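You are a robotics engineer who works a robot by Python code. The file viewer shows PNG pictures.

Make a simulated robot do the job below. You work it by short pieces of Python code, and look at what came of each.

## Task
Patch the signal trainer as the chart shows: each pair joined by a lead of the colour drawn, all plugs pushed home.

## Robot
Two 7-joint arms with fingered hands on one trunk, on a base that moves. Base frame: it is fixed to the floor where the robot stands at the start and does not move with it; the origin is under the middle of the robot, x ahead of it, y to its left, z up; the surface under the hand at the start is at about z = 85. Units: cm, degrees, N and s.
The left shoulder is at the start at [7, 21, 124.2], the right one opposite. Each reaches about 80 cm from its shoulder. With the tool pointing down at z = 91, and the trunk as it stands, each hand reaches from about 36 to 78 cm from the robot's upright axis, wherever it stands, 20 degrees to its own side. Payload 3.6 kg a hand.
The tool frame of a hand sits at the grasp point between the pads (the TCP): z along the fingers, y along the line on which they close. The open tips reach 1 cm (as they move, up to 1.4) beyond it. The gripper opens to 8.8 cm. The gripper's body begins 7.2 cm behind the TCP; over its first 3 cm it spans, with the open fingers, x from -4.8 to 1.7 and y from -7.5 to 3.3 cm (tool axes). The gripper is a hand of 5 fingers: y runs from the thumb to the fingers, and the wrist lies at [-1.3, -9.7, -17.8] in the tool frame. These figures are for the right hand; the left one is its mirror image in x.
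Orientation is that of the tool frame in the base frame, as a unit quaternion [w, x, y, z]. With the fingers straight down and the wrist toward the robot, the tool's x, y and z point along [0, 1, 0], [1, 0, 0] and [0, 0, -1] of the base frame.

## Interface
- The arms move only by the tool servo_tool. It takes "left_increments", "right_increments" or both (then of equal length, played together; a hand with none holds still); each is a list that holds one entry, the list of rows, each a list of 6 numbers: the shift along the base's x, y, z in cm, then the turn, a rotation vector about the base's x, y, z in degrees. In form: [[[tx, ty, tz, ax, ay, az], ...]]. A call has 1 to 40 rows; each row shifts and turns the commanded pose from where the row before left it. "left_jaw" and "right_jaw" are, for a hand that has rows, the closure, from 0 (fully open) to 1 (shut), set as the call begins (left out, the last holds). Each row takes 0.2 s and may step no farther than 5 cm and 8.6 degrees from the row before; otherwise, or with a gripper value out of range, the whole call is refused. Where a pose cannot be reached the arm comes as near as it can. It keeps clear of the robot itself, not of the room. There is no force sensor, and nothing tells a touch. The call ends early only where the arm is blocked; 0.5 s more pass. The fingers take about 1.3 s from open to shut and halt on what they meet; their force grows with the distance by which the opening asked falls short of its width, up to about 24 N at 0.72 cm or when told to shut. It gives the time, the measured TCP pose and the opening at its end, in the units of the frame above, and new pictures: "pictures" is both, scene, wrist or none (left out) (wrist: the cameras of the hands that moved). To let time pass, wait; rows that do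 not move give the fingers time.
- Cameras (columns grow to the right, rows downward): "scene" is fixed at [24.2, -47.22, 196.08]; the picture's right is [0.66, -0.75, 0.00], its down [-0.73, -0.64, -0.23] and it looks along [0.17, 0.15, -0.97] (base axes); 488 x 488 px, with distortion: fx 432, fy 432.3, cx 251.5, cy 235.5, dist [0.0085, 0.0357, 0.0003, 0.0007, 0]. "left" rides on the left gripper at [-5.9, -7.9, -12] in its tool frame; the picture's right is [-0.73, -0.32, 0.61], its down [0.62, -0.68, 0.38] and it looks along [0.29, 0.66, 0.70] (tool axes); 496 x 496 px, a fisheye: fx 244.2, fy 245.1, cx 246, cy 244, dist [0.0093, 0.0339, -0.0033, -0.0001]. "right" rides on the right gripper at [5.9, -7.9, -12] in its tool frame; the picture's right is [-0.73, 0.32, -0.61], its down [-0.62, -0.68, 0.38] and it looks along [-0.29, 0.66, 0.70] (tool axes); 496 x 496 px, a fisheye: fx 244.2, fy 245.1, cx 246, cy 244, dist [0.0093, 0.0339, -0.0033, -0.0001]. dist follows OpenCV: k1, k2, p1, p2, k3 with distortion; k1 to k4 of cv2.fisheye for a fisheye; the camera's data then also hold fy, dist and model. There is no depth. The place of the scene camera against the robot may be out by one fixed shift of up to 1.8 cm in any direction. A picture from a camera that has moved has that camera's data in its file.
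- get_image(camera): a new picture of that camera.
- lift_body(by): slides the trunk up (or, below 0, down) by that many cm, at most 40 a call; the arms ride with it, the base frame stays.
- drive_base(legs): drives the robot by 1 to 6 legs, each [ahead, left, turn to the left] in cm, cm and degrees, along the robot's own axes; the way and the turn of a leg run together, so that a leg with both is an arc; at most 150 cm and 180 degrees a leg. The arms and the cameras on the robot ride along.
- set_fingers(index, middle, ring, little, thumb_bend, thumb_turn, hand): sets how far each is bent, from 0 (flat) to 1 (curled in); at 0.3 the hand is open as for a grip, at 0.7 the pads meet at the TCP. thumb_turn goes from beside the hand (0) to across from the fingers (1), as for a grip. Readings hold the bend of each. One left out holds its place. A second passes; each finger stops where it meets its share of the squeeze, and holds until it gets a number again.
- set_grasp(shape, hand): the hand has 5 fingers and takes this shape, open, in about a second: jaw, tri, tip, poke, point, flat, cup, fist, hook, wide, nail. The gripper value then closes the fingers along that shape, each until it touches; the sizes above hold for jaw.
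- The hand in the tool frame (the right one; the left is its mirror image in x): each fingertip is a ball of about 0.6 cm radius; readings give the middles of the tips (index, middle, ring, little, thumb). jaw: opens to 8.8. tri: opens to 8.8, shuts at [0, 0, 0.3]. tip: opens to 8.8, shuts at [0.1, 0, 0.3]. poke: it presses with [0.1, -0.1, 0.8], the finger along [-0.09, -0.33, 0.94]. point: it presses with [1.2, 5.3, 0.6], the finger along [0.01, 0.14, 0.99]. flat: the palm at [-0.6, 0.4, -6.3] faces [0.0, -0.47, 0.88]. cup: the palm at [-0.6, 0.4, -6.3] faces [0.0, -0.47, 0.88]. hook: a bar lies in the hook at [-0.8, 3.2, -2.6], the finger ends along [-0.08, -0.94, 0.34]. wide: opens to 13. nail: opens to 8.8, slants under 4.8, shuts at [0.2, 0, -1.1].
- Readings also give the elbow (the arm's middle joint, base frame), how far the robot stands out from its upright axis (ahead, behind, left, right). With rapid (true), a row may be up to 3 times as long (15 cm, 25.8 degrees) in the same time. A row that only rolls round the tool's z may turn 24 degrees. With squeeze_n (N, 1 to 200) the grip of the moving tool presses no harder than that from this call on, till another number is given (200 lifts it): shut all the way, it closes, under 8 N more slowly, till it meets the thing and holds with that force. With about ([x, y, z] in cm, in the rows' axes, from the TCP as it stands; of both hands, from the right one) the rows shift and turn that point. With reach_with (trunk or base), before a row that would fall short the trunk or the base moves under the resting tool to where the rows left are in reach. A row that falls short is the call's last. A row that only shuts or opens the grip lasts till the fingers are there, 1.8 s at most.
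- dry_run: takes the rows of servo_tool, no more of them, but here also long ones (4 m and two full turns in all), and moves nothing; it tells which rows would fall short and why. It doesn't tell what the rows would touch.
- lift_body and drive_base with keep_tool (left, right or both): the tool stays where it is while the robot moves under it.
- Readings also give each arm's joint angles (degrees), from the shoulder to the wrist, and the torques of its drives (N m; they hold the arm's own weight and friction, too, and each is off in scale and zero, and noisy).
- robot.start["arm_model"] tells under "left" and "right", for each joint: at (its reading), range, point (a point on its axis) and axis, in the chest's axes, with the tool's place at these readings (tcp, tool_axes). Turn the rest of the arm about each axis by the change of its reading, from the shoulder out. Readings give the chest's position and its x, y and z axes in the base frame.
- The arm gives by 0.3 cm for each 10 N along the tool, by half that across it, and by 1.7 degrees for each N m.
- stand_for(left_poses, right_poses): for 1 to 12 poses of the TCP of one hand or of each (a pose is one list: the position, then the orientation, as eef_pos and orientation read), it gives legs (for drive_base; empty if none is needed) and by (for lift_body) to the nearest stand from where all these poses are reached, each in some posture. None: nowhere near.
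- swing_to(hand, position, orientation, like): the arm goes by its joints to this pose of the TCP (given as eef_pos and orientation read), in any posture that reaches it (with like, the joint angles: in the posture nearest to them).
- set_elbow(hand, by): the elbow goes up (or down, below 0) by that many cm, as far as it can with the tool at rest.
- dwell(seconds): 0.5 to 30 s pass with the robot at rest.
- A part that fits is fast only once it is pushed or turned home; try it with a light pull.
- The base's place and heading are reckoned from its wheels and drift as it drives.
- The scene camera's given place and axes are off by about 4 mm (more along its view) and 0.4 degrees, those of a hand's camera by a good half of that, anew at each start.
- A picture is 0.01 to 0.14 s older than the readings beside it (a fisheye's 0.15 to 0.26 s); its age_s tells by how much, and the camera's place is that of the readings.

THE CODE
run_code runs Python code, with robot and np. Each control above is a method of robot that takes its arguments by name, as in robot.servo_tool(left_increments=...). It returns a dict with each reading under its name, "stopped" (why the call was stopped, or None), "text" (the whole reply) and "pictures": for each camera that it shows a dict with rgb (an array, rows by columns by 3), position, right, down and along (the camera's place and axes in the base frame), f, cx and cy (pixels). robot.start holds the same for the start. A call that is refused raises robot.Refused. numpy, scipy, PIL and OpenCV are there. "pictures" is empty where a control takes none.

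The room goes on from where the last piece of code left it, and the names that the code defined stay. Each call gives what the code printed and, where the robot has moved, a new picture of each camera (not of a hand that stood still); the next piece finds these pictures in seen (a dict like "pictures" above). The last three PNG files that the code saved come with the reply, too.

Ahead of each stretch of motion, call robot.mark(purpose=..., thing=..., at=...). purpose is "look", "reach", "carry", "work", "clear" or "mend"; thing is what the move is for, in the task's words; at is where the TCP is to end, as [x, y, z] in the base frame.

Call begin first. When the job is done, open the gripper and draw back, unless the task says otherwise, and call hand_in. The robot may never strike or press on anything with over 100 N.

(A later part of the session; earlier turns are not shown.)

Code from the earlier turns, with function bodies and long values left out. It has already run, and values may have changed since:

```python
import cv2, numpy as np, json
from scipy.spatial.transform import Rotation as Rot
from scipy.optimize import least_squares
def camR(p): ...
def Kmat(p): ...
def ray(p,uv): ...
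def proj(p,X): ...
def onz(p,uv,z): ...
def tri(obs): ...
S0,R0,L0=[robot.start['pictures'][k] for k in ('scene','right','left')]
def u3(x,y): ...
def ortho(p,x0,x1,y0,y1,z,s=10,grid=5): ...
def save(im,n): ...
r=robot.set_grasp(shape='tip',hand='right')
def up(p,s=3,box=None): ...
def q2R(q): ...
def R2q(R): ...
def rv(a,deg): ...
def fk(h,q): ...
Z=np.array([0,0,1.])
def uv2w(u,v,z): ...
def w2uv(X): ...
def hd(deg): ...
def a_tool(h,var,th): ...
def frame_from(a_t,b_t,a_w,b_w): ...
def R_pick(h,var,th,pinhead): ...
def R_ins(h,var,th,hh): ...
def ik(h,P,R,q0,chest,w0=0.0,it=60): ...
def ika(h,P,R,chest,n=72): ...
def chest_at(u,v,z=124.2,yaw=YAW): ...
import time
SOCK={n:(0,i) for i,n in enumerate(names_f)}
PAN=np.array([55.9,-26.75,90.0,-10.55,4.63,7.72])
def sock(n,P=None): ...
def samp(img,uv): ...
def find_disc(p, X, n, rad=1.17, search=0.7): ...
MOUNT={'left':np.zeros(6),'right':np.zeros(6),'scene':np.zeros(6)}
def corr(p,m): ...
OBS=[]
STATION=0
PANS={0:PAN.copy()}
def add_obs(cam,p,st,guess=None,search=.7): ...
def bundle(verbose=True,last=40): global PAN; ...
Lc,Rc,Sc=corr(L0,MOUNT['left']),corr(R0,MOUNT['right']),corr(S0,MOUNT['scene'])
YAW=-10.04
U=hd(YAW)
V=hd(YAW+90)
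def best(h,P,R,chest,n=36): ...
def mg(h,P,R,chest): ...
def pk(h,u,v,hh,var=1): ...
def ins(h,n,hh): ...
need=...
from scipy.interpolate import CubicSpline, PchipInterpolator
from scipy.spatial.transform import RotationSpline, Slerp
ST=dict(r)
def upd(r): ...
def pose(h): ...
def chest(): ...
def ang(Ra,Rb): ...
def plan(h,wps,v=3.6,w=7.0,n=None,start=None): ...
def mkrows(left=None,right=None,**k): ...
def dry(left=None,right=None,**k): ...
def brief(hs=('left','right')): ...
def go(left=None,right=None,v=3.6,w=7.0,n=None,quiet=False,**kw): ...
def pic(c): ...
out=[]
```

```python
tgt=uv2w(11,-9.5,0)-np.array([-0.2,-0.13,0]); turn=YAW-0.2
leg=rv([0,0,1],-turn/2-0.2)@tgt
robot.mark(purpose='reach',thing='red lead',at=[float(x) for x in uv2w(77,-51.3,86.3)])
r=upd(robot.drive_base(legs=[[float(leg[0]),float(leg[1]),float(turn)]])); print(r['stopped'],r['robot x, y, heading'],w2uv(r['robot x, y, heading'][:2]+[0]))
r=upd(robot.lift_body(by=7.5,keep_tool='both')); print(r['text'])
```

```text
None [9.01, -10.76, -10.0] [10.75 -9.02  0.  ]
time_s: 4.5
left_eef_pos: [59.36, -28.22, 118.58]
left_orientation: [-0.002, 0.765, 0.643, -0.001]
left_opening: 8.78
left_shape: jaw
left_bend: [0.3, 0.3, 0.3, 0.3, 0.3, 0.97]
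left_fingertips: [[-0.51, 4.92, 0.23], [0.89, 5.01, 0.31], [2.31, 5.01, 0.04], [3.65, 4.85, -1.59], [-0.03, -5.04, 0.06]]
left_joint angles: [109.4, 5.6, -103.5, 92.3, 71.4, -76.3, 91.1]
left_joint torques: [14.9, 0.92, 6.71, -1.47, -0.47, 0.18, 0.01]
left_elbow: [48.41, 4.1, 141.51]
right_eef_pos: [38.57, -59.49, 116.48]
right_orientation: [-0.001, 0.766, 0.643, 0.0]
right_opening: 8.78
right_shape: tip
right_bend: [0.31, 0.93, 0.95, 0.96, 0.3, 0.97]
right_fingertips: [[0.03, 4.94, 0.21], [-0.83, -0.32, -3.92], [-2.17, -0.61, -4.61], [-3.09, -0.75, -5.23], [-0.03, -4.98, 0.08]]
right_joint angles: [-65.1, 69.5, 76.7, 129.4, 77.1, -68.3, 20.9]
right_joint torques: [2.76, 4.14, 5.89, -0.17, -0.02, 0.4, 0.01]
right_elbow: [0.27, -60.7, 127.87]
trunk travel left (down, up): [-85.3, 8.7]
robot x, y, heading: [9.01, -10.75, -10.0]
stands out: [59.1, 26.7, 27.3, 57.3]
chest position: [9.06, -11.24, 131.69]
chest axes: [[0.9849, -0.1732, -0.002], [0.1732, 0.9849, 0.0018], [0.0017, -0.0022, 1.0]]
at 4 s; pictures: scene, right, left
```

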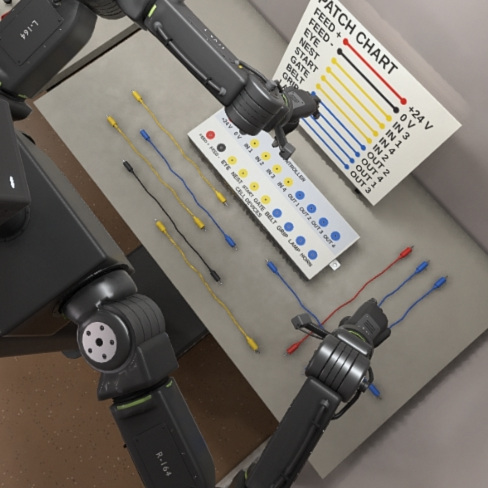

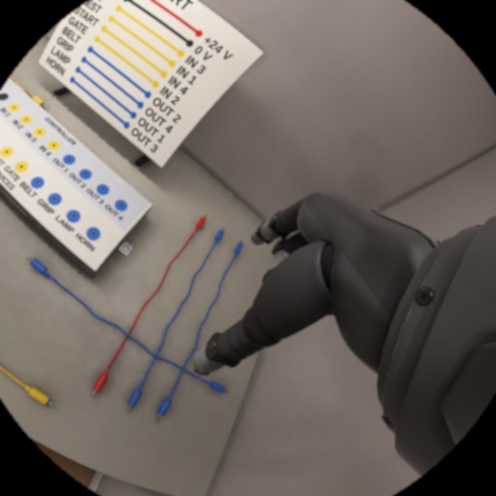

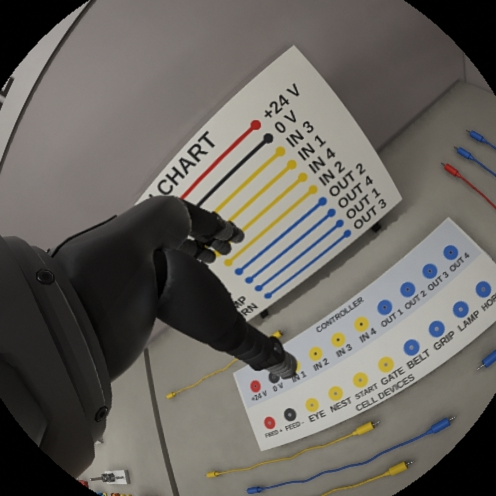

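```python
STATION=1; PANS[1]=PANS[0].copy()
L1,R1,S1=seen['left'],seen['right'],seen['scene']
print(add_obs('left',L1,1),add_obs('right',R1,1)); bundle()
def C(p,c): return corr(p,MOUNT[c])
DIM=dict(r=.7,L=2.8,pin=1.2,rp=.19,rel=1.0)
def ring(c,a,r,n=40):
    b=np.cross(a,[.3,.2,.93] if abs(a[2])<.8 else [1,0,0]); b/=np.linalg.norm(b); e=np.cross(a,b); t=np.linspace(0,2*np.pi,n,endpoint=False)
    return c+r*(np.cos(t)[:,None]*b+np.sin(t)[:,None]*e)
def outline(p,c,a,dim=None,ns=12,nc=7):
    # silhouette points of the body (3D), with a second point just outside, for the normal
    d=dim or DIM; r,L=d['r'],d['L']; vw=p['position']-c; e=vw-a*(vw@a); D=np.linalg.norm(e); e/=D; b=np.cross(a,e)
    al=r/D; pts=[]; nr=[]; tag=[]
    for sg in (1,-1):
        nn=e*al+sg*b*np.sqrt(1-al*al)
        for s in np.linspace(-L/2+.25,L/2-.25,ns): pts.append(c+a*s+r*nn); nr.append(nn); tag.append(0)
    for sg in (1,-1):
        cc=c+sg*a*L/2; face=(p['position']-cc)@a*sg>0
        for t in np.radians(np.r_[np.linspace(-58,-24,nc//2),np.linspace(24,58,nc//2)] if not(sg==1 and not face and abs(vw@a)/D>.5) else np.linspace(-58,58,2*(nc//2))):
            nn=(-e if face else e)*np.cos(t)+b*np.sin(t); pts.append(cc+r*nn); tg=np.cross(a,nn); m=np.cross(tg,vw); m/=np.linalg.norm(m); m*=np.sign(m@a*sg); nr.append(m); tag.append(sg)
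    return np.array(pts),np.array(nr),np.array(tag)
def plugness(c,col):
    R_,G_,B_=c[...,0],c[...,1],c[...,2]; m=c.max(-1)+12
    if col=='red': return (R_-np.maximum(G_,B_))/m/.7
    if col=='yellow': return (np.minimum(R_,G_*1.15)-B_)/m/.72
    if col=='blue': return (B_-R_)/m/.6
    return np.clip((95-c.mean(-1))/50,0,1)
def edges(p,c,a,col,rng,dim=None,mask=None):
    X,N,tag=outline(p,c,a,dim); uv=proj(p,X); n=proj(p,X+.02*N)-uv; n/=np.linalg.norm(n,axis=1)[:,None]
    ts=np.arange(-rng-3,rng+3.01,.25); prof=samp(p['rgb'],uv[:,None]+n[:,None]*ts[None,:,None]); pl=plugness(prof,col); E=np.full((len(X),2),np.nan)
    for i in range(len(X)):
        if mask is not None and mask(uv[i],X[i]): continue
        j=np.where((pl[i,:-1]>=.55)&(pl[i,1:]<.55))[0]; j=j[(j>=10)&(j<len(ts)-11)]
        if not len(j): continue
        j=j[np.argmin(abs(ts[j]))]; ci=prof[i,j-9:j-5].mean(0); co=prof[i,j+7:j+11].mean(0)
        if plugness(ci,col)<.6 or plugness(co,col)>.45: continue
        if col!='black':
            ch=lambda x:x-x.mean(-1,keepdims=True)
            f=(ch(prof[i])-ch(co))@(ch(ci)-ch(co))/((ch(ci)-ch(co))**2).sum()
        else: f=(prof[i]-co)@(ci-co)/((ci-co)**2).sum()
        k=np.where((f[:-1]>=.5)&(f[1:]<.5))[0]
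        if not len(k): continue
        k=k[np.argmin(abs(k-j))]; E[i]=uv[i]+n[i]*(ts[k]+.25*(f[k]-.5)/(f[k]-f[k+1]))
    return E,n
def fit_plug(ps,col,x0,par,prior,rngs=(6,4,2.5,2),masks=None,tips=None):
    x=np.array(x0,float); masks=masks or [None]*len(ps)
    for rng in rngs:
        c,a,dim=par(x); Es=[edges(p,c,a,col,rng,dim,m) for p,m in zip(ps,masks)]
        def res(x):
            c,a,dim=par(x); out=[]
            for k,(p,(E,n)) in enumerate(zip(ps,Es)):
                d=((proj(p,outline(p,c,a,dim)[0])-E)*n).sum(1); out.append(d[~np.isnan(d)]/.4)
                if tips and tips[k] is not None: out.append((proj(p,c+a*(dim['L']/2+dim['pin']-.1))-tips[k])/.3)
            return np.concatenate(out+[prior(x)])
        s=least_squares(res,x,loss='soft_l1',f_scale=1.5,diff_step=None); x=s.x
    ne=sum(int((~np.isnan(E[:,0])).sum()) for E,_ in Es); sd=np.sqrt(np.diag(np.linalg.pinv(s.jac.T@s.jac)))
    return x,dict(n=ne,rms=round(float(np.sqrt(np.mean(s.fun[:max(ne,1)]**2))*.4),2),sd=sd,E=[E for E,_ in Es])
def overlay(p,c,a,half=40,s=6,E=None,marks=(),dim=None,ctr=None):
    d=dim or DIM; u0=np.round(proj(p,c if ctr is None else ctr)).astype(int)-half; im=up(p,s,(u0[0],u0[1],u0[0]+2*half,u0[1]+2*half)).copy()
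    f=lambda uv:np.round(((np.array(uv)-u0+.5)*s-.5)).astype(np.int32)
    if a is not None:
        hull=cv2.convexHull(f(proj(p,np.vstack([ring(c+a*d['L']/2,a,d['r']),ring(c-a*d['L']/2,a,d['r'])])))); cv2.polylines(im,[hull],True,(0,255,0),1)
        cv2.circle(im,tuple(int(t) for t in f(proj(p,c+a*(d['L']/2+d['pin'])))),2,(0,255,0),-1)
    if E is not None:
        for e in E[~np.isnan(E[:,0])]: cv2.circle(im,tuple(int(t) for t in f(e)),1,(255,0,255),-1)
    for X in marks: cv2.drawMarker(im,tuple(int(t) for t in f(proj(p,X))),(0,255,255),cv2.MARKER_CROSS,9,1)
    cv2.putText(im,f'{u0[0]},{u0[1]} x{s}',(3,12),0,.4,(255,255,255),1)
    return im
ZP0=86.2
def fit_table(ps,col,X,head,zsd=.1,rngs=(6,4,2.5,2),show=True,half=30,z0=None):
    z0=X[2] if z0 is None else z0
    par=lambda x:(x[:3],hd(x[3]),DIM); x0=np.r_[X,head]
    x,info=fit_plug(ps,col,x0,par,lambda x:np.r_[(x[:2]-x0[:2])/2,(x[2]-z0)/zsd,(x[3]-head)/20],rngs)
    print('plug uvz',w2uv(x[:3]),'head(table)',round(x[3]-YAW,1),'n',info['n'],'rms',info['rms'],'sd',info['sd'])
    if show: save(np.hstack([overlay(p,x[:3],hd(x[3]),half,360//(2*half),E) for p,E in zip(ps,info['E'])]),'a.png')
    return x[:3],x[3]
Lc,Rc=C(L1,'left'),C(R1,'right')
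X,e=tri([(Lc,(450,169)),(Rc,(202,222))]); print(X,e)
Xr,hr=fit_table([Lc,Rc],'red',X,YAW,zsd=1,half=20)
for col,uvp,hh in (('yellow',(368,428),-90),('blue',(441,424),-90),('yellow',(398,469),-90)):
    X=onz(Lc,uvp,86.2); fit_table([Lc],col,X,YAW+hh,show=False)
for col,uvp,hh in (('yellow',u3(1295,990),-90),('yellow',u3(1393,1123),-90)):
    X=onz(C(L0,'left'),uvp,86.2); fit_table([C(L0,'left'),C(R0,'right')],col,X,YAW+hh,zsd=1,show=False)
```

```text
['FEED+', 'FEED-', 'EYE', 'NEST', 'START', 'GATE', 'BELT', 'GRIP', 'LAMP', 'HORN', '+24V', 'IN2', 'IN3', 'IN4', 'OUT1', 'OUT2', 'OUT3', 'OUT4'] ['START', 'GATE', 'BELT', 'GRIP', 'LAMP', 'HORN', 'IN1', 'IN2', 'IN3', 'IN4', 'OUT1', 'OUT2', 'OUT3', 'OUT4']
{'left': array([ 0.03,  0.06,  0.1 , -0.25, -0.01, -0.02]), 'right': array([ 0.09, -0.02, -0.09, -0.02,  0.03,  0.13]), 'scene': array([ 0.3 ,  0.27,  0.34, -0.27,  0.17,  0.12])} [ 56.18 -26.27  90.16  -9.72   4.59   7.6 ]
rms px [0.04, 0.04, 0.04, 0.04, 0.05]
[[ 0.    0.    0.   -0.01  0.    0.  ]
 [-0.02  0.    0.01 -0.01 -0.05  0.01]
 [ 0.01  0.02  0.   -0.05  0.02 -0.01]]
[ 66.55 -63.79  85.99] [array([-0.1, -0.5]), array([-0.4,  0.2])]
plug uvz [ 76.13 -50.99  86.22] head(table) 0.7 n 72 rms 0.51 sd [0.04 0.03 0.06 1.34]
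plug uvz [48.21 -9.73 86.15] head(table) -89.4 n 34 rms 0.29 sd [0.02 0.04 0.11 1.24]
plug uvz [ 42.81 -20.69  86.13] head(table) -89.7 n 34 rms 0.3 sd [0.03 0.02 0.11 1.16]
plug uvz [ 39.5  -11.71  86.15] head(table) -87.7 n 34 rms 0.23 sd [0.04 0.04 0.11 1.19]
plug uvz [48.43 -9.84 85.94] head(table) -89.9 n 69 rms 0.39 sd [0.02 0.02 0.06 0.86]
plug uvz [ 39.64 -11.76  85.85] head(table) -88.3 n 69 rms 0.37 sd [0.01 0.02 0.05 0.8 ]
at 4 s; pictures: a.png
```

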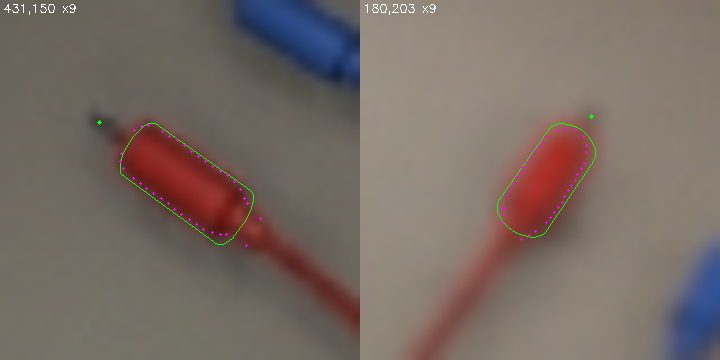

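```python
TH=35
Rp=R_pick('right',1,TH,hr); Pp=Xr+[0,0,5.0]
Rl=R_pick('left',1,TH,YAW-90); Pl=uv2w(57,20,99)
d=dry(right=[(Pp,Rp)],left=[(Pl,Rl)]); print(d.keys())
```

```text
every row is in reach
left fingertips at the last pose, as now bent (base frame): [[64.4, 8.5, 99.2], [64.7, 9.6, 98.3], [64.9, 10.9, 97.8], [65.0, 12.9, 98.4], [54.7, 10.7, 99.0]]
right fingertips at the last pose, as now bent (base frame): [[65.3, -68.3, 91.2], [63.1, -62.6, 94.1], [61.7, -62.1, 93.9], [60.6, -61.8, 93.8], [66.8, -58.5, 91.3]]
dict_keys(['stopped', 'text', 'every row is in reach', 'left fingertips at the last pose, as now bent (base frame)', 'right fingertips at the last pose, as now bent (base frame)', 'pictures'])
at 4 s; pictures: scene
```

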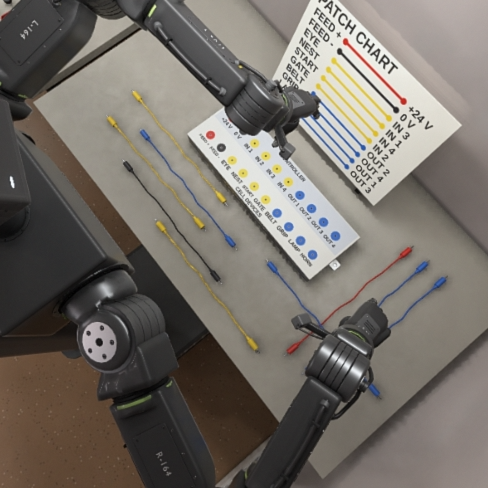

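```python
Lc0,Rc0=C(L0,'left'),C(R0,'right')
for a,b in (((1392,364),(735,678)),((884,689),(389,297)),((579,328),(657,17))):
    X,e=tri([(Lc0,u3(*a)),(Rc0,u3(*b))]); print('chart',w2uv(X),e)
robot.mark(purpose='reach',thing='red lead',at=[float(x) for x in Xr])
upd(robot.set_grasp(shape='tip',hand='left'))
r=go(right=[(Pp,Rp)],left=[(Pl,Rl)],left_jaw=.68,right_jaw=.68)
print(ST['right_fingertips'],ST['right_bend'],ST['left_fingertips'],ST['chest position']); brief()
```

```text
chart [ 76.28 -37.49  91.48] [array([-0., -0.]), array([-0.,  0.])]
chart [76.18  4.59 91.56] [array([-0. , -0.1]), array([-0.1,  0. ])]
chart [ 88.95   4.65 118.8 ] [array([0.1, 0.2]), array([ 0.1, -0.1])]
left rows 16 err [-0.38  0.02  0.03] 0.15 open 2.92 q [94.6, 79.6, -131.6, 109.1, 103.7, -6.6, 20.1]
right rows 16 err [-0.13  0.09  0.1 ] 0.11 open 3.04 q [33.1, 24.7, -21.3, 59.4, -13.4, -62.7, 118.4]
[[-0.02, 1.99, 0.27], [-0.75, -0.23, -3.97], [-2.17, -0.61, -4.61], [-3.09, -0.75, -5.23], [-0.05, -2.03, 0.26]] [0.57, 0.93, 0.95, 0.96, 0.56, 1.0] [[-0.05, 1.99, 0.28], [0.71, -0.25, -3.88], [2.1, -0.56, -4.62], [3.16, -0.77, -5.21], [0.01, -2.06, 0.09]] [9.42, -10.87, 131.77]
left uvz [56.62 19.96 99.03] open 2.92 q [94.6, 79.6, -131.6, 109.1, 103.7, -6.6, 20.1] elbow [ 25.64  41.67 130.42]
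right uvz [ 75.99 -50.92  91.32] open 3.04 q [33.1, 24.7, -21.3, 59.4, -13.4, -62.7, 118.4] elbow [ 35.3  -41.87 109.7 ]
at 11 s; pictures: scene, right, left
```

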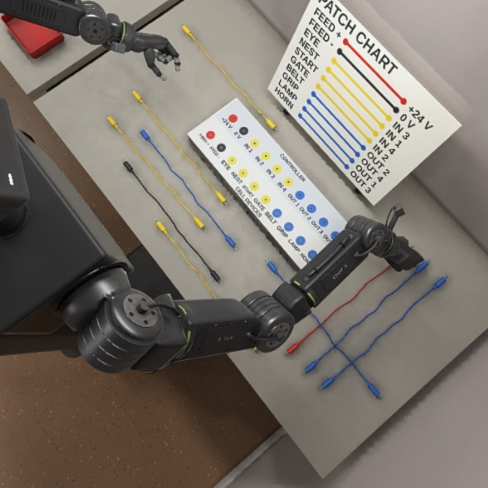

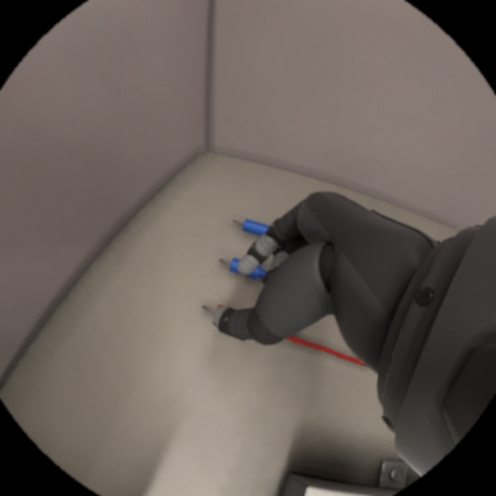

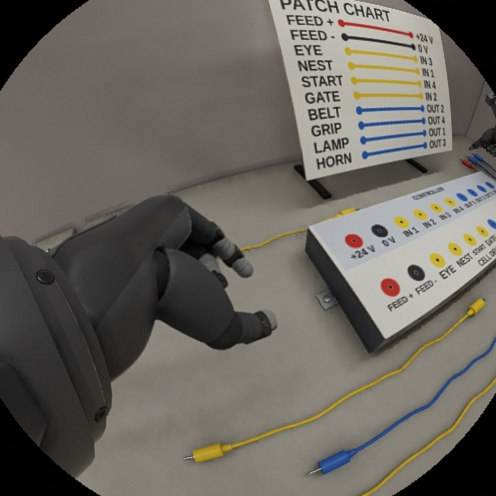

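```python
L2,R2=seen['left'],seen['right']
print(add_obs('left',L2,1)); bundle()
Lc1,Lc2,Rc1,Rc2=C(L1,'left'),C(L2,'left'),C(R1,'right'),C(R2,'right')
ims=[]
for col,ps,uvp,hh in (('yellow',[Lc2,Lc1],(207,453),90),('blue',[Lc2,Lc1],(335,462),90),('blue',[Rc2,Rc1,Lc1],(256,227),0)):
    X=onz(ps[0],uvp,86.0); x0=np.r_[X,YAW+hh,.7,2.8]
    par=lambda x:(x[:3],hd(x[3]),dict(DIM,r=x[4],L=x[5]))
    x,info=fit_plug(ps,col,x0,par,lambda x:(x-x0)/[2,2,1,20,.3,.5]); print(w2uv(x[:3]),x[3:],info['n'],info['rms'],info['sd'])
    ims.append(overlay(ps[0],x[:3],hd(x[3]),35,6,info['E'][0],dim=par(x)[2]))
ims.append(overlay(Rc2,Xr,hd(hr),35,6))
save(np.vstack([np.hstack(ims[:2]),np.hstack(ims[2:])]),'a.png'); save(up(L2,6,(330,200,450,310)),'b.png')
```

```text
['FEED+', 'FEED-', 'EYE', 'NEST', 'START', 'GATE', '+24V', '0V', 'IN1', 'IN2', 'IN3', 'IN4', 'OUT1', 'OUT2']
{'left': array([ 0.02,  0.03,  0.07, -0.39, -0.09, -0.13]), 'right': array([ 0.16,  0.01, -0.09,  0.08, -0.02,  0.01]), 'scene': array([ 0.35,  0.26,  0.24, -0.28,  0.16, -0.05])} [ 56.09 -26.24  90.14  -9.51   4.6    7.61]
rms px [0.04, 0.04, 0.03, 0.03, 0.05, 0.04]
[[-0.01  0.02 -0.   -0.05 -0.02  0.01]
 [ 0.01  0.03 -0.   -0.04  0.   -0.03]
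 [-0.01 -0.02  0.01  0.03 -0.05 -0.02]]
[47.68 28.67 85.51] [80.3   0.69  2.83] 70 0.31 [0.01 0.03 0.07 0.62 0.01 0.04]
[42.53 17.65 85.66] [80.05  0.66  2.75] 70 0.34 [0.01 0.01 0.04 0.65 0.01 0.03]
[ 77.84 -61.74  86.65] [-9.11  0.61  2.5 ] 104 0.75 [0.02 0.04 0.04 1.25 0.01 0.04]
at 11 s; pictures: a.png, b.png
```

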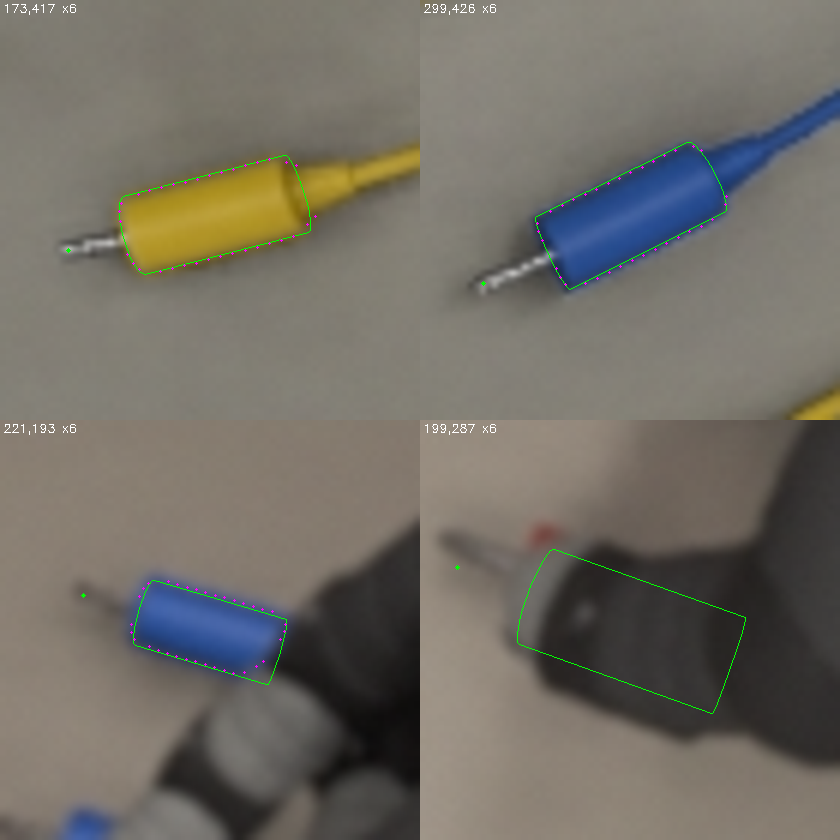

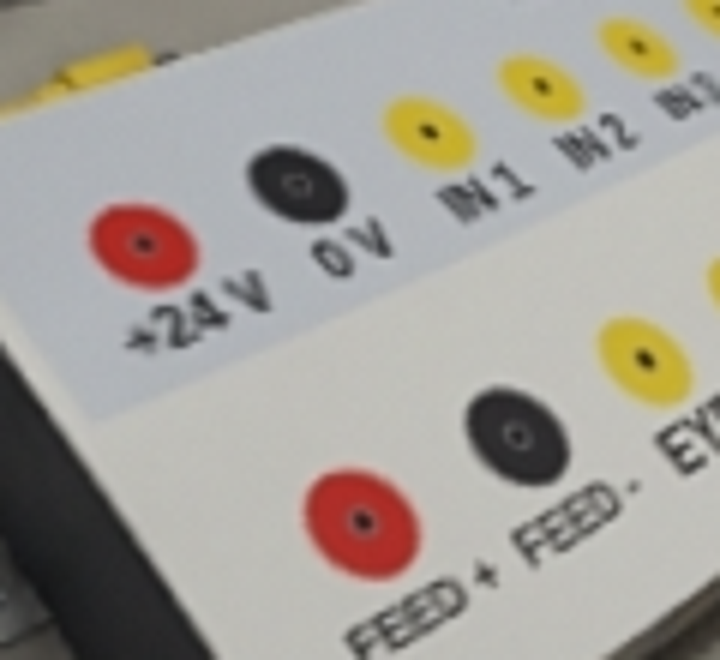

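```python
print(ST['robot x, y, heading'],ST['chest position'],ST['chest axes'])
DIM.update(r=.68,L=2.8,pin=1.2)
def pan2w(q,P): q=np.array(q,float); return np.array(P[:3])+q[...,0:1]*hd(P[3])+q[...,1:2]*hd(P[3]+90)+q[...,2:3]*Z
def w2pan(X,P): d=np.array(X)-P[:3]; return np.stack([d@hd(P[3]),d@hd(P[3]+90),d@Z],-1)
LM0={'Y1l':('yellow',71.9,37.5,90),'Y2l':('yellow',48.1,29,90),'Y2r':('yellow',48.4,-9.8,-90),'B1l':('blue',42.9,18,90),'B1r':('blue',42.9,-20.8,-90),'Y3l':('yellow',39.3,27.2,90),'Y3r':('yellow',39.6,-11.8,-90),'Kl':('black',34.4,13.3,90),'Kr':('black',34.3,-25.5,-90),'Y4l':('yellow',31.2,-6,90),'Y4r':('yellow',31.2,-44.6,-90),'B2l':('blue',47.4,-32.7,90),'B2r':('blue',47.4,-71.3,-90),'Rn':('red',38.2,-51.5,180),'Rf':('red',76.7,-51.5,0),'B3n':('blue',38.8,-57.2,180),'B3f':('blue',77.5,-57,0),'B4n':('blue',39.6,-62.7,180),'B4f':('blue',78.3,-62.7,0)}
LM={k:w2pan(uv2w(u,v,85.9),PANS[0])[:2] for k,(c,u,v,h_) in LM0.items()}; ZT=[-4.3]
PICS=[('left',L0,0),('right',R0,0),('scene',S0,0),('left',L1,1),('right',R1,1),('left',L2,1),('right',R2,1)]
OBS.append(dict(cam='right',p={k:v for k,v in R2.items() if k!='rgb'},st=1,names=[],uv=np.zeros((0,2))))
def add_lm(o,p,keys=None,rngs=(4,3,2,2)):
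    pc=C(p,o['cam']); o['lm']={}; P=PANS[o['st']]
    for k in keys or LM:
        col,_,_,hh=LM0[k]; X=pan2w(np.r_[LM[k],ZT[0]],P); uv=proj(pc,X)
        if uv.min()<12 or uv.max()>p['rgb'].shape[0]-12 or (o['cam']!='scene' and np.linalg.norm(uv-245)>280): continue
        x0=np.r_[X[:2],P[3]+hh]; par=lambda x:(np.r_[x[:2],X[2]],hd(x[2]),DIM)
        x,info=fit_plug([pc],col,x0,par,lambda x:(x-x0)/[2,2,6],rngs)
        if info['n']>=31 and info['rms']<.6: o['lm'][k]=proj(pc,par(x)[0])
    return list(o['lm'])
for o,(c,p,s_) in zip(OBS,PICS): print(c,add_lm(o,p))
def bundle(verbose=True,keep=30):
    global PAN
    obs=OBS[:7]+OBS[7:][-keep:]
    sts=sorted({o['st'] for o in obs}); cams=['left','right','scene']; lk=sorted({k for o in obs for k in o.get('lm',{})})
    nl=22+3*len(sts); no=nl+2*len(lk)
    x0=np.r_[np.concatenate([MOUNT[c] for c in cams]),PANS[sts[-1]][[2,4,5]],ZT[0],np.concatenate([PANS[s][[0,1,3]] for s in sts]),np.concatenate([LM[k] for k in lk]),np.concatenate([o.get('e',np.zeros(6)) for o in obs])]
    def un(x): return {c:x[6*i:6*i+6] for i,c in enumerate(cams)},{s:np.array([x[22+3*i],x[23+3*i],x[18],x[24+3*i],x[19],x[20]]) for i,s in enumerate(sts)},{k:x[nl+2*i:nl+2*i+2] for i,k in enumerate(lk)}
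    def res(x,parts=False):
        M,P,Lm=un(x); out=[]; Ss={s:{n:sock(n,P[s]) for n in SOCK} for s in sts}
        for j,o in enumerate(obs):
            pc=corr(o['p'],M[o['cam']]+x[no+6*j:no+6*j+6]); r_=[np.zeros(0)]
            if len(o['names']): r_.append(((proj(pc,[Ss[o['st']][n] for n in o['names']])-o['uv'])/.12).ravel())
            if o.get('lm'): r_.append(((proj(pc,pan2w([np.r_[Lm[k],x[21]] for k in o['lm']],P[o['st']]))-np.array(list(o['lm'].values())))/.3).ravel())
            out.append(np.concatenate(r_))
        if parts: return out
        return np.concatenate(out+[M['left']/.2,M['right']/.2,M['scene']/[1,1,1,.4,.4,.4],(x[no:].reshape(-1,6)/[.04,.04,.04,.08,.08,.08]).ravel()])
    parts=res(x0,True); nr=sum(map(len,parts)); Sp=np.zeros((nr+18+6*len(obs),len(x0)),bool); Sp[:,:no]=1; i=0
    for j,a in enumerate(parts): Sp[i:i+len(a),no+6*j:no+6*j+6]=1; i+=len(a); Sp[nr+18+6*j:nr+24+6*j,no+6*j:no+6*j+6]=1
    from scipy.optimize._numdiff import approx_derivative, group_columns
    from scipy.sparse import csr_matrix
    Sp=csr_matrix(Sp); g=group_columns(Sp)
    s=least_squares(res,x0,jac=lambda x:approx_derivative(res,x,method='2-point',abs_step=1e-5,sparsity=(Sp,g)).toarray(),loss='soft_l1',f_scale=2.,x_scale='jac',ftol=1e-5,max_nfev=15)
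    M,P,Lm=un(s.x); MOUNT.update(M); PANS.update(P); LM.update(Lm); ZT[0]=s.x[21]; PAN=PANS[STATION]
    for j,o in enumerate(obs): o['e']=s.x[no+6*j:no+6*j+6]
    if verbose:
        print({k:v for k,v in M.items() if k!='scene'},PAN,'plug z',round(PAN[2]+ZT[0],2)); print('rms',[round(float(np.sqrt(np.mean(a**2))),2) if len(a) else 0 for a in res(s.x,True)][-8:]); print(s.x[no:].reshape(-1,6)[-3:])
bundle()
for o,(c,p,s_) in zip(OBS,PICS): add_lm(o,p)
bundle()
def lmw(k): return pan2w(np.r_[LM[k],ZT[0]],PAN)
print({k:w2uv(lmw(k))[:2] for k in LM})
save(overlay(C(R2,'right'),lmw('Rf'),hd(PAN[3]),35,6),'a.png')
```

```text
[9.01, -10.75, -10.0] [9.42, -10.87, 131.77] [[0.9849, -0.1732, -0.0024], [0.1732, 0.9849, -0.0005], [0.0025, 0.0001, 1.0]]
left ['Y2l', 'Y2r', 'B1l', 'Y3l', 'Y3r', 'Kl', 'Y4l']
right ['Y1l', 'Y2r', 'B1r', 'Y3r', 'Kr', 'Y4r', 'B2r', 'Rn', 'B4n']
scene ['Y1l', 'Y2l', 'Y2r', 'B1l', 'B1r', 'Y3l', 'Y3r', 'Y4l', 'B2r', 'Rn', 'Rf', 'B3n', 'B3f', 'B4n', 'B4f']
left ['Y1l', 'Y2l', 'Y2r', 'B1r', 'Y3r', 'Rf', 'B3f', 'B4f']
right ['Y4r', 'B2r', 'Rn', 'Rf', 'B3n', 'B3f', 'B4n', 'B4f']
left ['Y2l', 'Y2r', 'B1l', 'Rf']
right []
{'left': array([-0.04,  0.04,  0.13, -0.38,  0.  , -0.05]), 'right': array([ 0.07,  0.03, -0.14,  0.07,  0.01,  0.07])} [ 56.09 -26.17  90.14  -9.6    4.6    7.6 ] plug z 85.92
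rms [0.55, 0.47, 0.72, 0.36, 0.37, 0.42, 0]
[[ 0.01  0.02 -0.01 -0.05 -0.01 -0.02]
 [-0.01 -0.01  0.02  0.06 -0.08 -0.04]
 [ 0.    0.    0.    0.    0.    0.  ]]
{'left': array([-0.04,  0.04,  0.13, -0.38,  0.  , -0.05]), 'right': array([ 0.07,  0.02, -0.14,  0.07,  0.01,  0.07])} [ 56.09 -26.17  90.14  -9.6    4.6    7.6 ] plug z 85.92
rms [0.55, 0.48, 0.71, 0.36, 0.36, 0.42, 0]
[[ 0.01  0.02 -0.01 -0.05 -0.01 -0.02]
 [-0.01 -0.01  0.02  0.06 -0.08 -0.04]
 [ 0.    0.    0.    0.    0.    0.  ]]
{'Y1l': array([71.35, 36.89]), 'Y2l': array([47.79, 28.56]), 'Y2r': array([48.04, -9.52]), 'B1l': array([42.67, 17.73]), 'B1r': array([ 42.64, -20.5 ]), 'Y3l': array([37.87, 26.56]), 'Y3r': array([ 39.25, -11.51]), 'Kl': array([33.72, 13.07]), 'Kr': array([ 34.06, -25.29]), 'Y4l': array([30.85, -6.09]), 'Y4r': array([ 31.03, -44.46]), 'B2l': array([ 47.12, -32.39]), 'B2r': array([ 47.24, -70.66]), 'Rn': array([ 38.06, -51.32]), 'Rf': array([ 76.25, -50.99]), 'B3n': array([ 38.74, -57.38]), 'B3f': array([ 76.93, -56.29]), 'B4n': array([ 39.58, -62.69]), 'B4f': array([ 77.72, -62.  ])}
at 11 s; pictures: a.png
```

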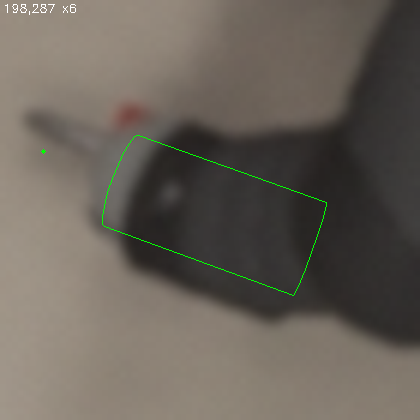

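```python
DIM['pin']=1.3
Rc2=C(R2,'right'); ims=[]; OBS[6]['lm']={}
for k,tip in (('B4f',(233.3,220.2)),('B3f',None)):
    X=lmw(k)+(-.4*V); x0=np.r_[X[:2],PAN[3]]; par=lambda x:(np.r_[x[:2],X[2]],hd(x[2]),DIM)
    m=lambda uv,Y:(Y-X)@U<(-.3 if k=='B4f' else .75)
    x,info=fit_plug([Rc2],'blue',x0,par,lambda x:(x-x0)/[2,2,3],masks=[m]); print(k,w2uv(par(x)[0]),x[2]-YAW,info['n'],info['rms'],info['sd'])
    ims.append(overlay(Rc2,par(x)[0],hd(x[2]),35,6,info['E'][0])); OBS[6]['lm'][k]=proj(Rc2,par(x)[0])
Xt=onz(Rc2,(201.9,306.3),85.92)-2.65*hd(PAN[3]); print('red by pin',w2uv(Xt)); OBS[6]['lm']['Rf']=proj(Rc2,Xt)
save(np.hstack(ims),'a.png'); bundle()
print({k:w2uv(lmw(k))[:2] for k in ('Rf','B3f','B4f')}, w2uv(onz(corr(R2,MOUNT['right']),OBS[6]['lm']['Rf'],PAN[2]+ZT[0])))
```

```text
B4f [ 77.99 -62.52  85.92] 0.2177214608275868 24 0.29 [0.02 0.02 1.55]
B3f [ 77.2  -56.7   85.92] -0.17107908759314228 10 0.33 [0.02 0.05 2.19]
red by pin [ 76.64 -51.36  85.92]
{'left': array([-0.06, -0.09, -0.02, -0.36,  0.02, -0.02]), 'right': array([ 0.28,  0.13, -0.26,  0.03,  0.03,  0.09])} [ 56.08 -26.29  90.22  -9.65   4.61   7.62] plug z 85.98
rms [0.55, 0.48, 0.73, 0.39, 0.4, 0.42, 0.51]
[[ 0.02  0.01 -0.02 -0.03  0.01  0.  ]
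 [-0.    0.    0.06  0.04 -0.09 -0.03]
 [ 0.    0.02  0.   -0.04 -0.02 -0.02]]
{'Rf': array([ 76.34, -51.22]), 'B3f': array([ 76.93, -56.53]), 'B4f': array([ 77.72, -62.29])} [ 76.38 -51.25  85.98]
at 11 s; pictures: a.png
```

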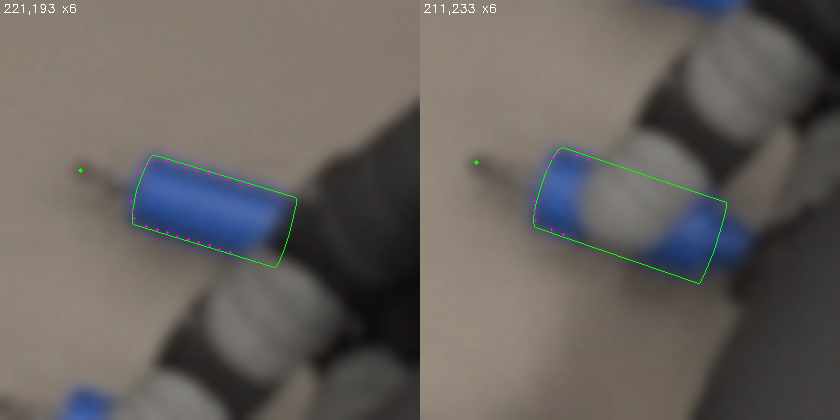

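```python
def tips_w(h):
    P,R=pose(h); return np.array(ST[h+'_fingertips'])@R.T+P
def draw_ball(im,p,X,rad,u0,s,colr):
    d=X-p['position']; d/=np.linalg.norm(d); uv=proj(p,ring(X,d,rad)); cv2.polylines(im,[np.round((uv-u0+.5)*s-.5).astype(np.int32)],True,colr,1)
ims=[]
for h,p in (('right',R2),('left',L2)):
    u0=np.array([195,230]) if h=='right' else np.array([195,230]); im=up(p,6,(u0[0],u0[1],u0[0]+100,u0[1]+115)).copy()
    im=np.clip((im/255.)**.7*255,0,255).astype(np.uint8)
    T=tips_w(h)
    for i in (0,4): draw_ball(im,p,T[i],.6,u0,6,(255,0,0)); draw_ball(im,C(p,h),T[i],.6,u0,6,(0,255,0))
    ims.append(im)
save(np.hstack(ims),'a.png')
```

```text
at 11 s; pictures: a.png
```

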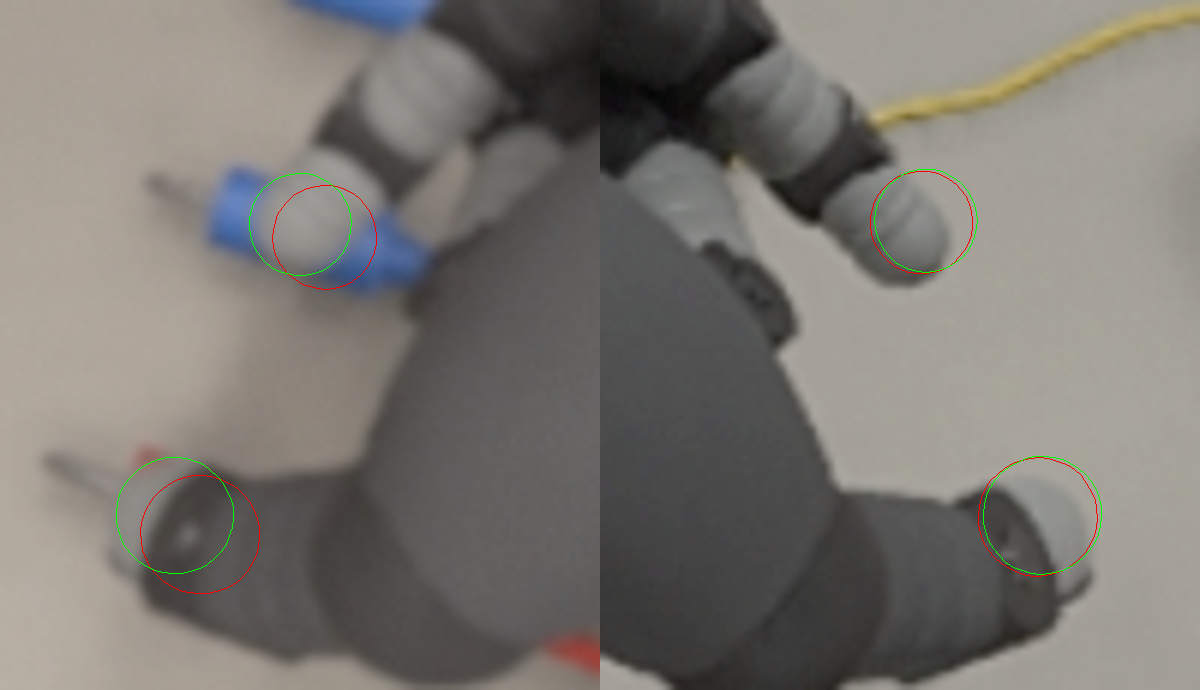

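```python
PC=np.array([0,0,.27])
def grasp_pose(h,X,head,back=.3,dz=0.,var=1,th=None):
    R=R_pick(h,var,th or TH,head); return X-back*hd(head)+dz*Z-R@PC,R
Xr=lmw('Rf'); hr=PAN[3]
Pg,Rg=grasp_pose('right',Xr,hr,dz=.1)
r=go(right=[(Pg,Rg)],v=1.6)
print(ST['right_fingertips'],ST['right_bend'],ST['right_joint torques'])
p=pic('right'); pc=C(p,'right'); T=tips_w('right'); print(w2uv(T))
save(overlay(pc,Xr,hd(hr),50,7,marks=[T[0],T[4]]),'a.png')
```

```text
right rows 5 err [-0.09  0.02  0.25] 0.28 open 3.04 q [34.7, 21.5, -22.3, 46.3, -18.0, -53.1, 123.7]
[[-0.02, 1.99, 0.27], [-0.75, -0.23, -3.97], [-2.17, -0.61, -4.61], [-3.09, -0.75, -5.23], [-0.05, -2.03, 0.26]] [0.57, 0.93, 0.95, 0.96, 0.56, 1.0] [12.36, 4.3, 2.09, 4.06, -0.36, 0.11, -0.05]
[[ 75.96 -53.21  86.32]
 [ 72.91 -51.02  89.38]
 [ 71.38 -50.66  89.09]
 [ 70.26 -50.53  89.07]
 [ 75.89 -49.19  86.31]]
at 13 s; pictures: scene, right, a.png
```

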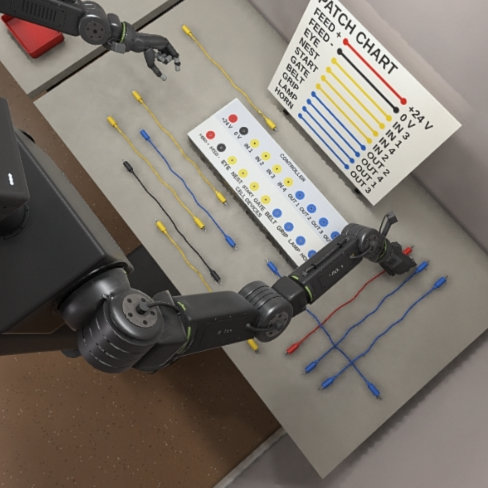

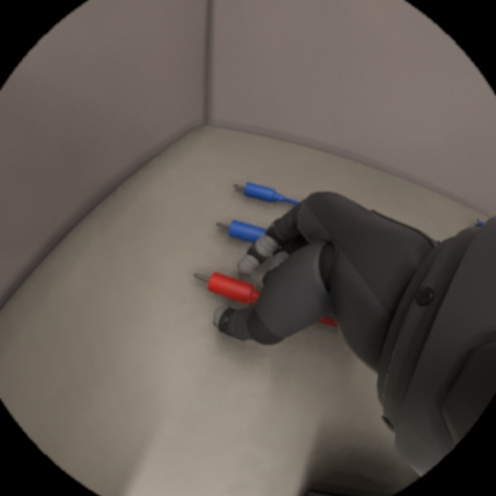

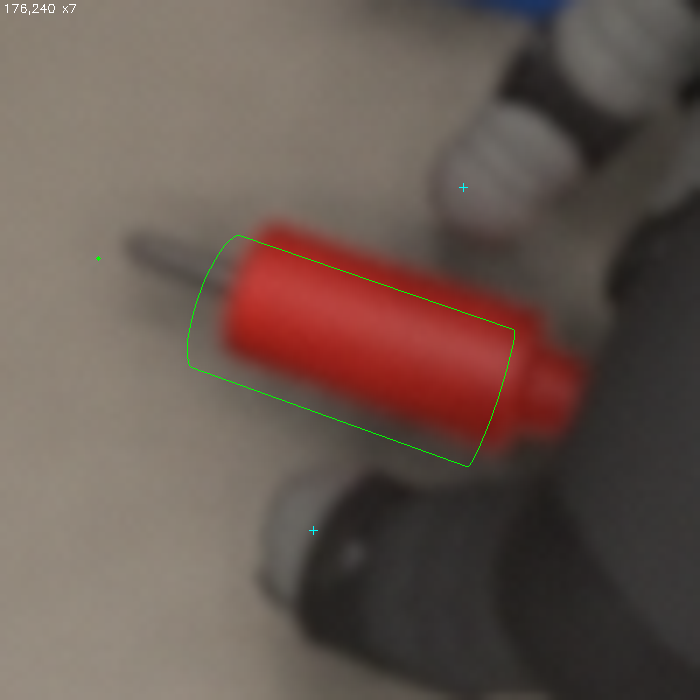

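```python
R3=p; pc=C(R3,'right'); pc2=C(R2,'right'); ims=[]; uv3={}
for k,col,cut in (('B4f','blue',-9),('B3f','blue',-.3),('Rf','red',-9)):
    X=lmw(k)-.3*U-.25*V; x0=np.r_[X[:2],PAN[3]]; par=lambda x:(np.r_[x[:2],X[2]],hd(x[2]),DIM)
    x,info=fit_plug([pc],col,x0,par,lambda x:(x-x0)/[2,2,6],masks=[lambda uv,Y:(Y-X)@U<cut]); c=par(x)[0]; uv3[k]=proj(pc,c)
    print(k,w2uv(c),'model',w2uv(lmw(k)),round(x[2]-YAW,1),info['n'],info['rms'],'tri',w2uv(tri([(pc,uv3[k]),(pc2,OBS[6]['lm'][k])])[0]),tri([(pc,uv3[k]),(pc2,OBS[6]['lm'][k])])[1])
    ims.append(overlay(pc,c,hd(x[2]),40,5,info['E'][0]))
save(np.hstack(ims),'a.png')
print(R3['position'],R3['age_s'],ST['right_eef_pos'],ST['chest position'],ST['chest axes'],ST['robot x, y, heading'])
cp,cR=chest(); print(cp+cR@fk('right',ST['right_joint angles'])[0])
```

```text
B4f [ 77.56 -62.75  85.98] model [ 77.72 -62.29  85.98] 0.4 34 0.44 tri [ 77.43 -61.58  86.78] [array([-1.3, -0.1]), array([1.1, 0.1])]
B3f [ 76.77 -56.89  85.98] model [ 76.93 -56.53  85.98] 0.6 22 0.23 tri [ 76.65 -55.93  86.91] [array([-1.7, -0.1]), array([1.4, 0.1])]
Rf [ 76.09 -51.49  85.98] model [ 76.34 -51.22  85.98] -0.0 33 0.36 tri [ 76.12 -51.02  86.66] [array([-2.8, -0. ]), array([ 2.2, -0. ])]
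[ 64.93 -55.53  99.74] 0.251 [65.71, -63.65, 86.55] [9.43, -10.86, 131.77] [[0.9849, -0.1732, -0.0025], [0.1732, 0.9849, -0.0006], [0.0026, 0.0001, 1.0]] [9.01, -10.75, -10.0]
[ 65.64 -63.54  86.61]
at 13 s; pictures: a.png
```

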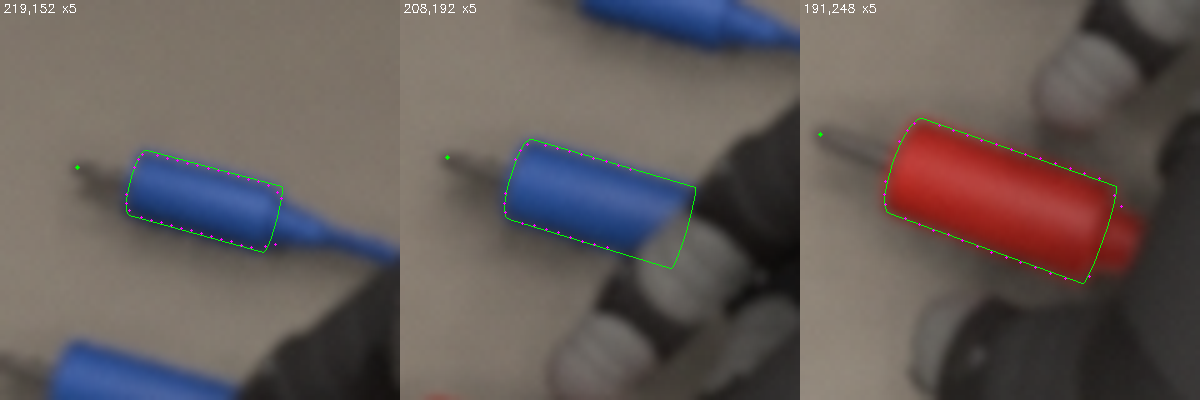

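```python
def tcp_of(p,h):
    s=1 if h=='right' else -1
    P,R=pose(h); pn=pic(h); Rm=R.T@camR(pn); tm=R.T@(pn['position']-P)
    Rt=camR(p)@Rm.T; return p['position']-Rt@tm,Rt,pn
brief()
for p_,h in ((R2,'right'),(R3,'right'),(L2,'left')):
    a,b,pn=tcp_of(p_,h); print(h,w2uv(a),p_['age_s'],'now',w2uv(pose(h)[0]))
Ln=pic('left'); Rn=pic('right')
for A,B in ((L2,Ln),(R3,Rn)):
    g=lambda p:cv2.cvtColor(p['rgb'],cv2.COLOR_RGB2GRAY).astype(np.float32)
    sl=(slice(180,320),slice(330,470)) if A is L2 else (slice(170,330),slice(150,270))
    print(cv2.phaseCorrelate(g(A)[sl],g(B)[sl]), A['position']-B['position'], ang(camR(A),camR(B)))
print(ST['right_joint torques'],ST['time_s'])
```

```text
left uvz [56.62 19.97 99.02] open 2.92 q [94.7, 79.6, -131.7, 109.2, 103.6, -6.6, 20.2] elbow [ 25.64  41.67 130.42]
right uvz [ 75.8  -51.22  86.55] open 3.04 q [34.7, 21.5, -22.3, 46.3, -18.0, -53.1, 123.7] elbow [ 36.38 -40.39 109.6 ]
right [ 76.16 -50.79  91.47] 0.225 now [ 75.8  -51.22  86.55]
right [ 75.8  -51.22  86.55] 0.251 now [ 75.8  -51.22  86.55]
left [56.62 19.95 99.03] 0.242 now [56.62 19.97 99.02]
((-1.1491425355803386, -0.035661961753646665), 0.9485528625455903) [ 0.   -0.01  0.01] 0.026142498934546822
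((0.002806153634331565, -0.043411676889377304), 1.0275428267319997) [0. 0. 0.] 0.0
[12.36, 4.3, 2.09, 4.06, -0.36, 0.11, -0.05] 12.7
at 13 s; pictures: none, as the robot has not moved
```

```python
def settle():
    last=None
    for i in range(6):
        upd(robot.get_image(camera='scene')); cur=(ST['left_eef_pos'],ST['right_eef_pos'],ST['time_s'])
        if last is not None and cur[:2]==last[:2]: break
        last=cur; time.sleep(.5)
    return i
def norgb(p): return {k:v for k,v in p.items() if k!='rgb'}
del OBS[5:]
add_obs('left',Ln,1); print(add_lm(OBS[5],Ln))
OBS.append(dict(cam='right',p=norgb(R3),st=1,names=[],uv=np.zeros((0,2)),lm=uv3))
bundle()
pc=C(R3,'right'); zc=PAN[2]+ZT[0]
Xr,hr=fit_table([pc],'red',onz(pc,uv3['Rf'],zc),PAN[3],zsd=.3,show=False); T=tips_w('right'); print(w2uv(T[[0,4]]),w2uv(lmw('Rf')))
print(ST['right_joint torques'])
```

```text
['Y2l', 'Y2r', 'B1l']
{'left': array([ 0.09, -0.04, -0.01, -0.3 ,  0.1 ,  0.08]), 'right': array([ 0.18,  0.28, -0.23, -0.06,  0.06,  0.19])} [ 56.   -26.35  90.11  -9.81   4.61   7.62] plug z 85.86
rms [0.58, 0.47, 0.71, 0.37, 0.38, 0.39, 0.41]
[[ 0.02  0.01 -0.02 -0.03  0.01  0.01]
 [ 0.01 -0.    0.03  0.03 -0.04 -0.04]
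 [-0.01  0.03  0.02 -0.06 -0.02 -0.  ]]
plug uvz [ 76.06 -51.22  86.06] head(table) -0.1 n 34 rms 0.4 sd [0.02 0.05 0.08 0.53]
[[ 75.96 -53.21  86.32]
 [ 75.89 -49.19  86.31]] [ 76.12 -51.29  85.86]
[12.36, 4.3, 2.09, 4.06, -0.36, 0.11, -0.05]
at 13 s; pictures: none, as the robot has not moved
```

```python
Xr=onz(pc,proj(pc,Xr),85.92)
Pg,Rg=grasp_pose('right',Xr,hr,dz=.02); print(w2uv(Pg-pose('right')[0]))
r=go(right=[(Pg,Rg)],v=1.6); print(settle(),w2uv(pose('right')[0]-Pg),ang(pose('right')[1],Rg))
print(ST['right_fingertips'],ST['right_bend'],ST['right_joint torques'])
p=pic('right'); pc=C(p,'right'); T=tips_w('right'); print(w2uv(T[[0,4]]))
X_,h_=fit_table([pc],'red',Xr,hr,zsd=.02,show=False)
save(overlay(pc,X_,hd(h_),50,6,marks=[T[0],T[4]]),'a.png')
```

```text
[-0.16 -0.09 -0.39]
right rows 1 err [ 0.06 -0.04 -0.09] 0.45 open 3.04 q [34.9, 21.1, -22.1, 45.2, -18.6, -52.7, 125.0]
1 [ 0.06 -0.03 -0.09] 0.45149039681683534
[[-0.02, 1.99, 0.27], [-0.75, -0.23, -3.97], [-2.17, -0.61, -4.61], [-3.09, -0.75, -5.23], [-0.05, -2.03, 0.26]] [0.57, 0.93, 0.95, 0.96, 0.56, 1.0] [13.37, 3.41, 1.86, 3.63, -0.47, 0.18, 0.01]
[[ 75.83 -53.33  85.83]
 [ 75.82 -49.31  85.84]]
plug uvz [ 75.97 -51.03  85.89] head(table) -0.6 n 34 rms 0.57 sd [0.01 0.02 0.03 0.58]
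at 13 s; pictures: scene, right, a.png
```

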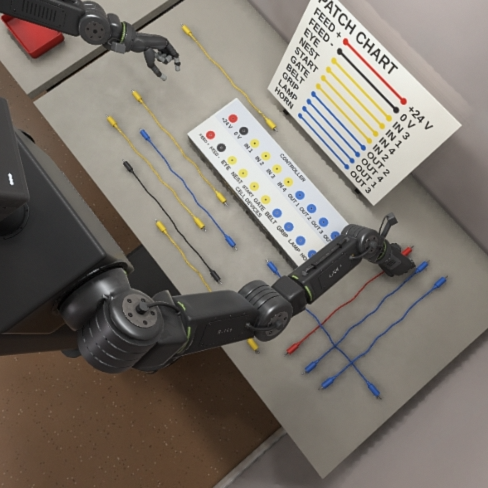

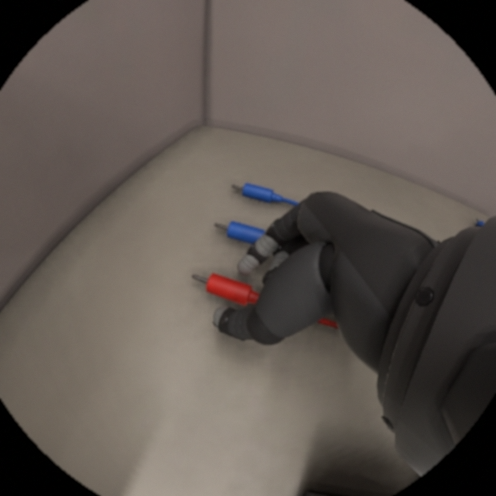

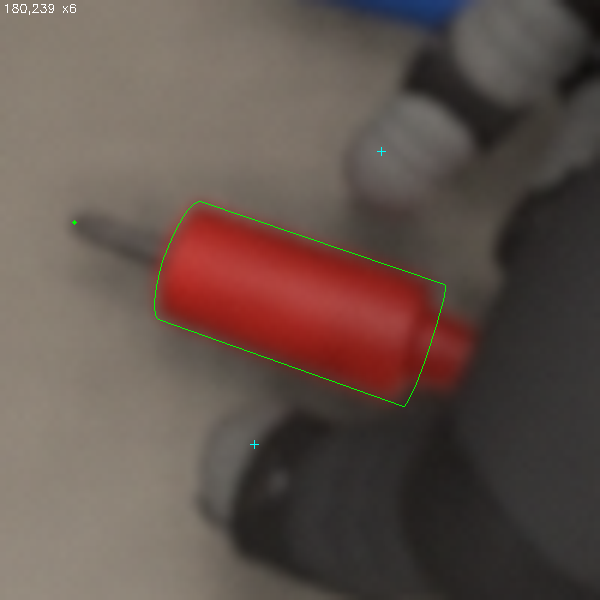

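```python
def jaw(h,val,n=1,**kw):
    r=upd(robot.servo_tool(**{h+'_increments':[[[0]*6]*n],h+'_jaw':val},**kw))
    print(h,'open',ST[h+'_opening'],'tips',ST[h+'_fingertips'][0],ST[h+'_fingertips'][4],'bend',ST[h+'_bend'],r['stopped']); return r
jaw('right',1.0); settle(); print(ST['right_opening'],ST['right_fingertips'],w2uv(pose('right')[0]))
p=pic('right'); pc=C(p,'right'); T=tips_w('right')
save(overlay(pc,X_,hd(h_),50,6,marks=[T[0],T[4]]),'a.png')
```

```text
right open 1.15 tips [0.22, 0.83, 0.27] [-0.1, -1.0, 0.13] bend [0.69, 0.95, 0.97, 0.98, 0.64, 1.0] None
1.15 [[0.22, 0.83, 0.27], [-0.65, -0.3, -4.17], [-2.09, -0.6, -4.96], [-3.12, -0.71, -5.4], [-0.1, -1.0, 0.13]] [ 75.72 -51.35  86.09]
at 15 s; pictures: scene, right, a.png
```

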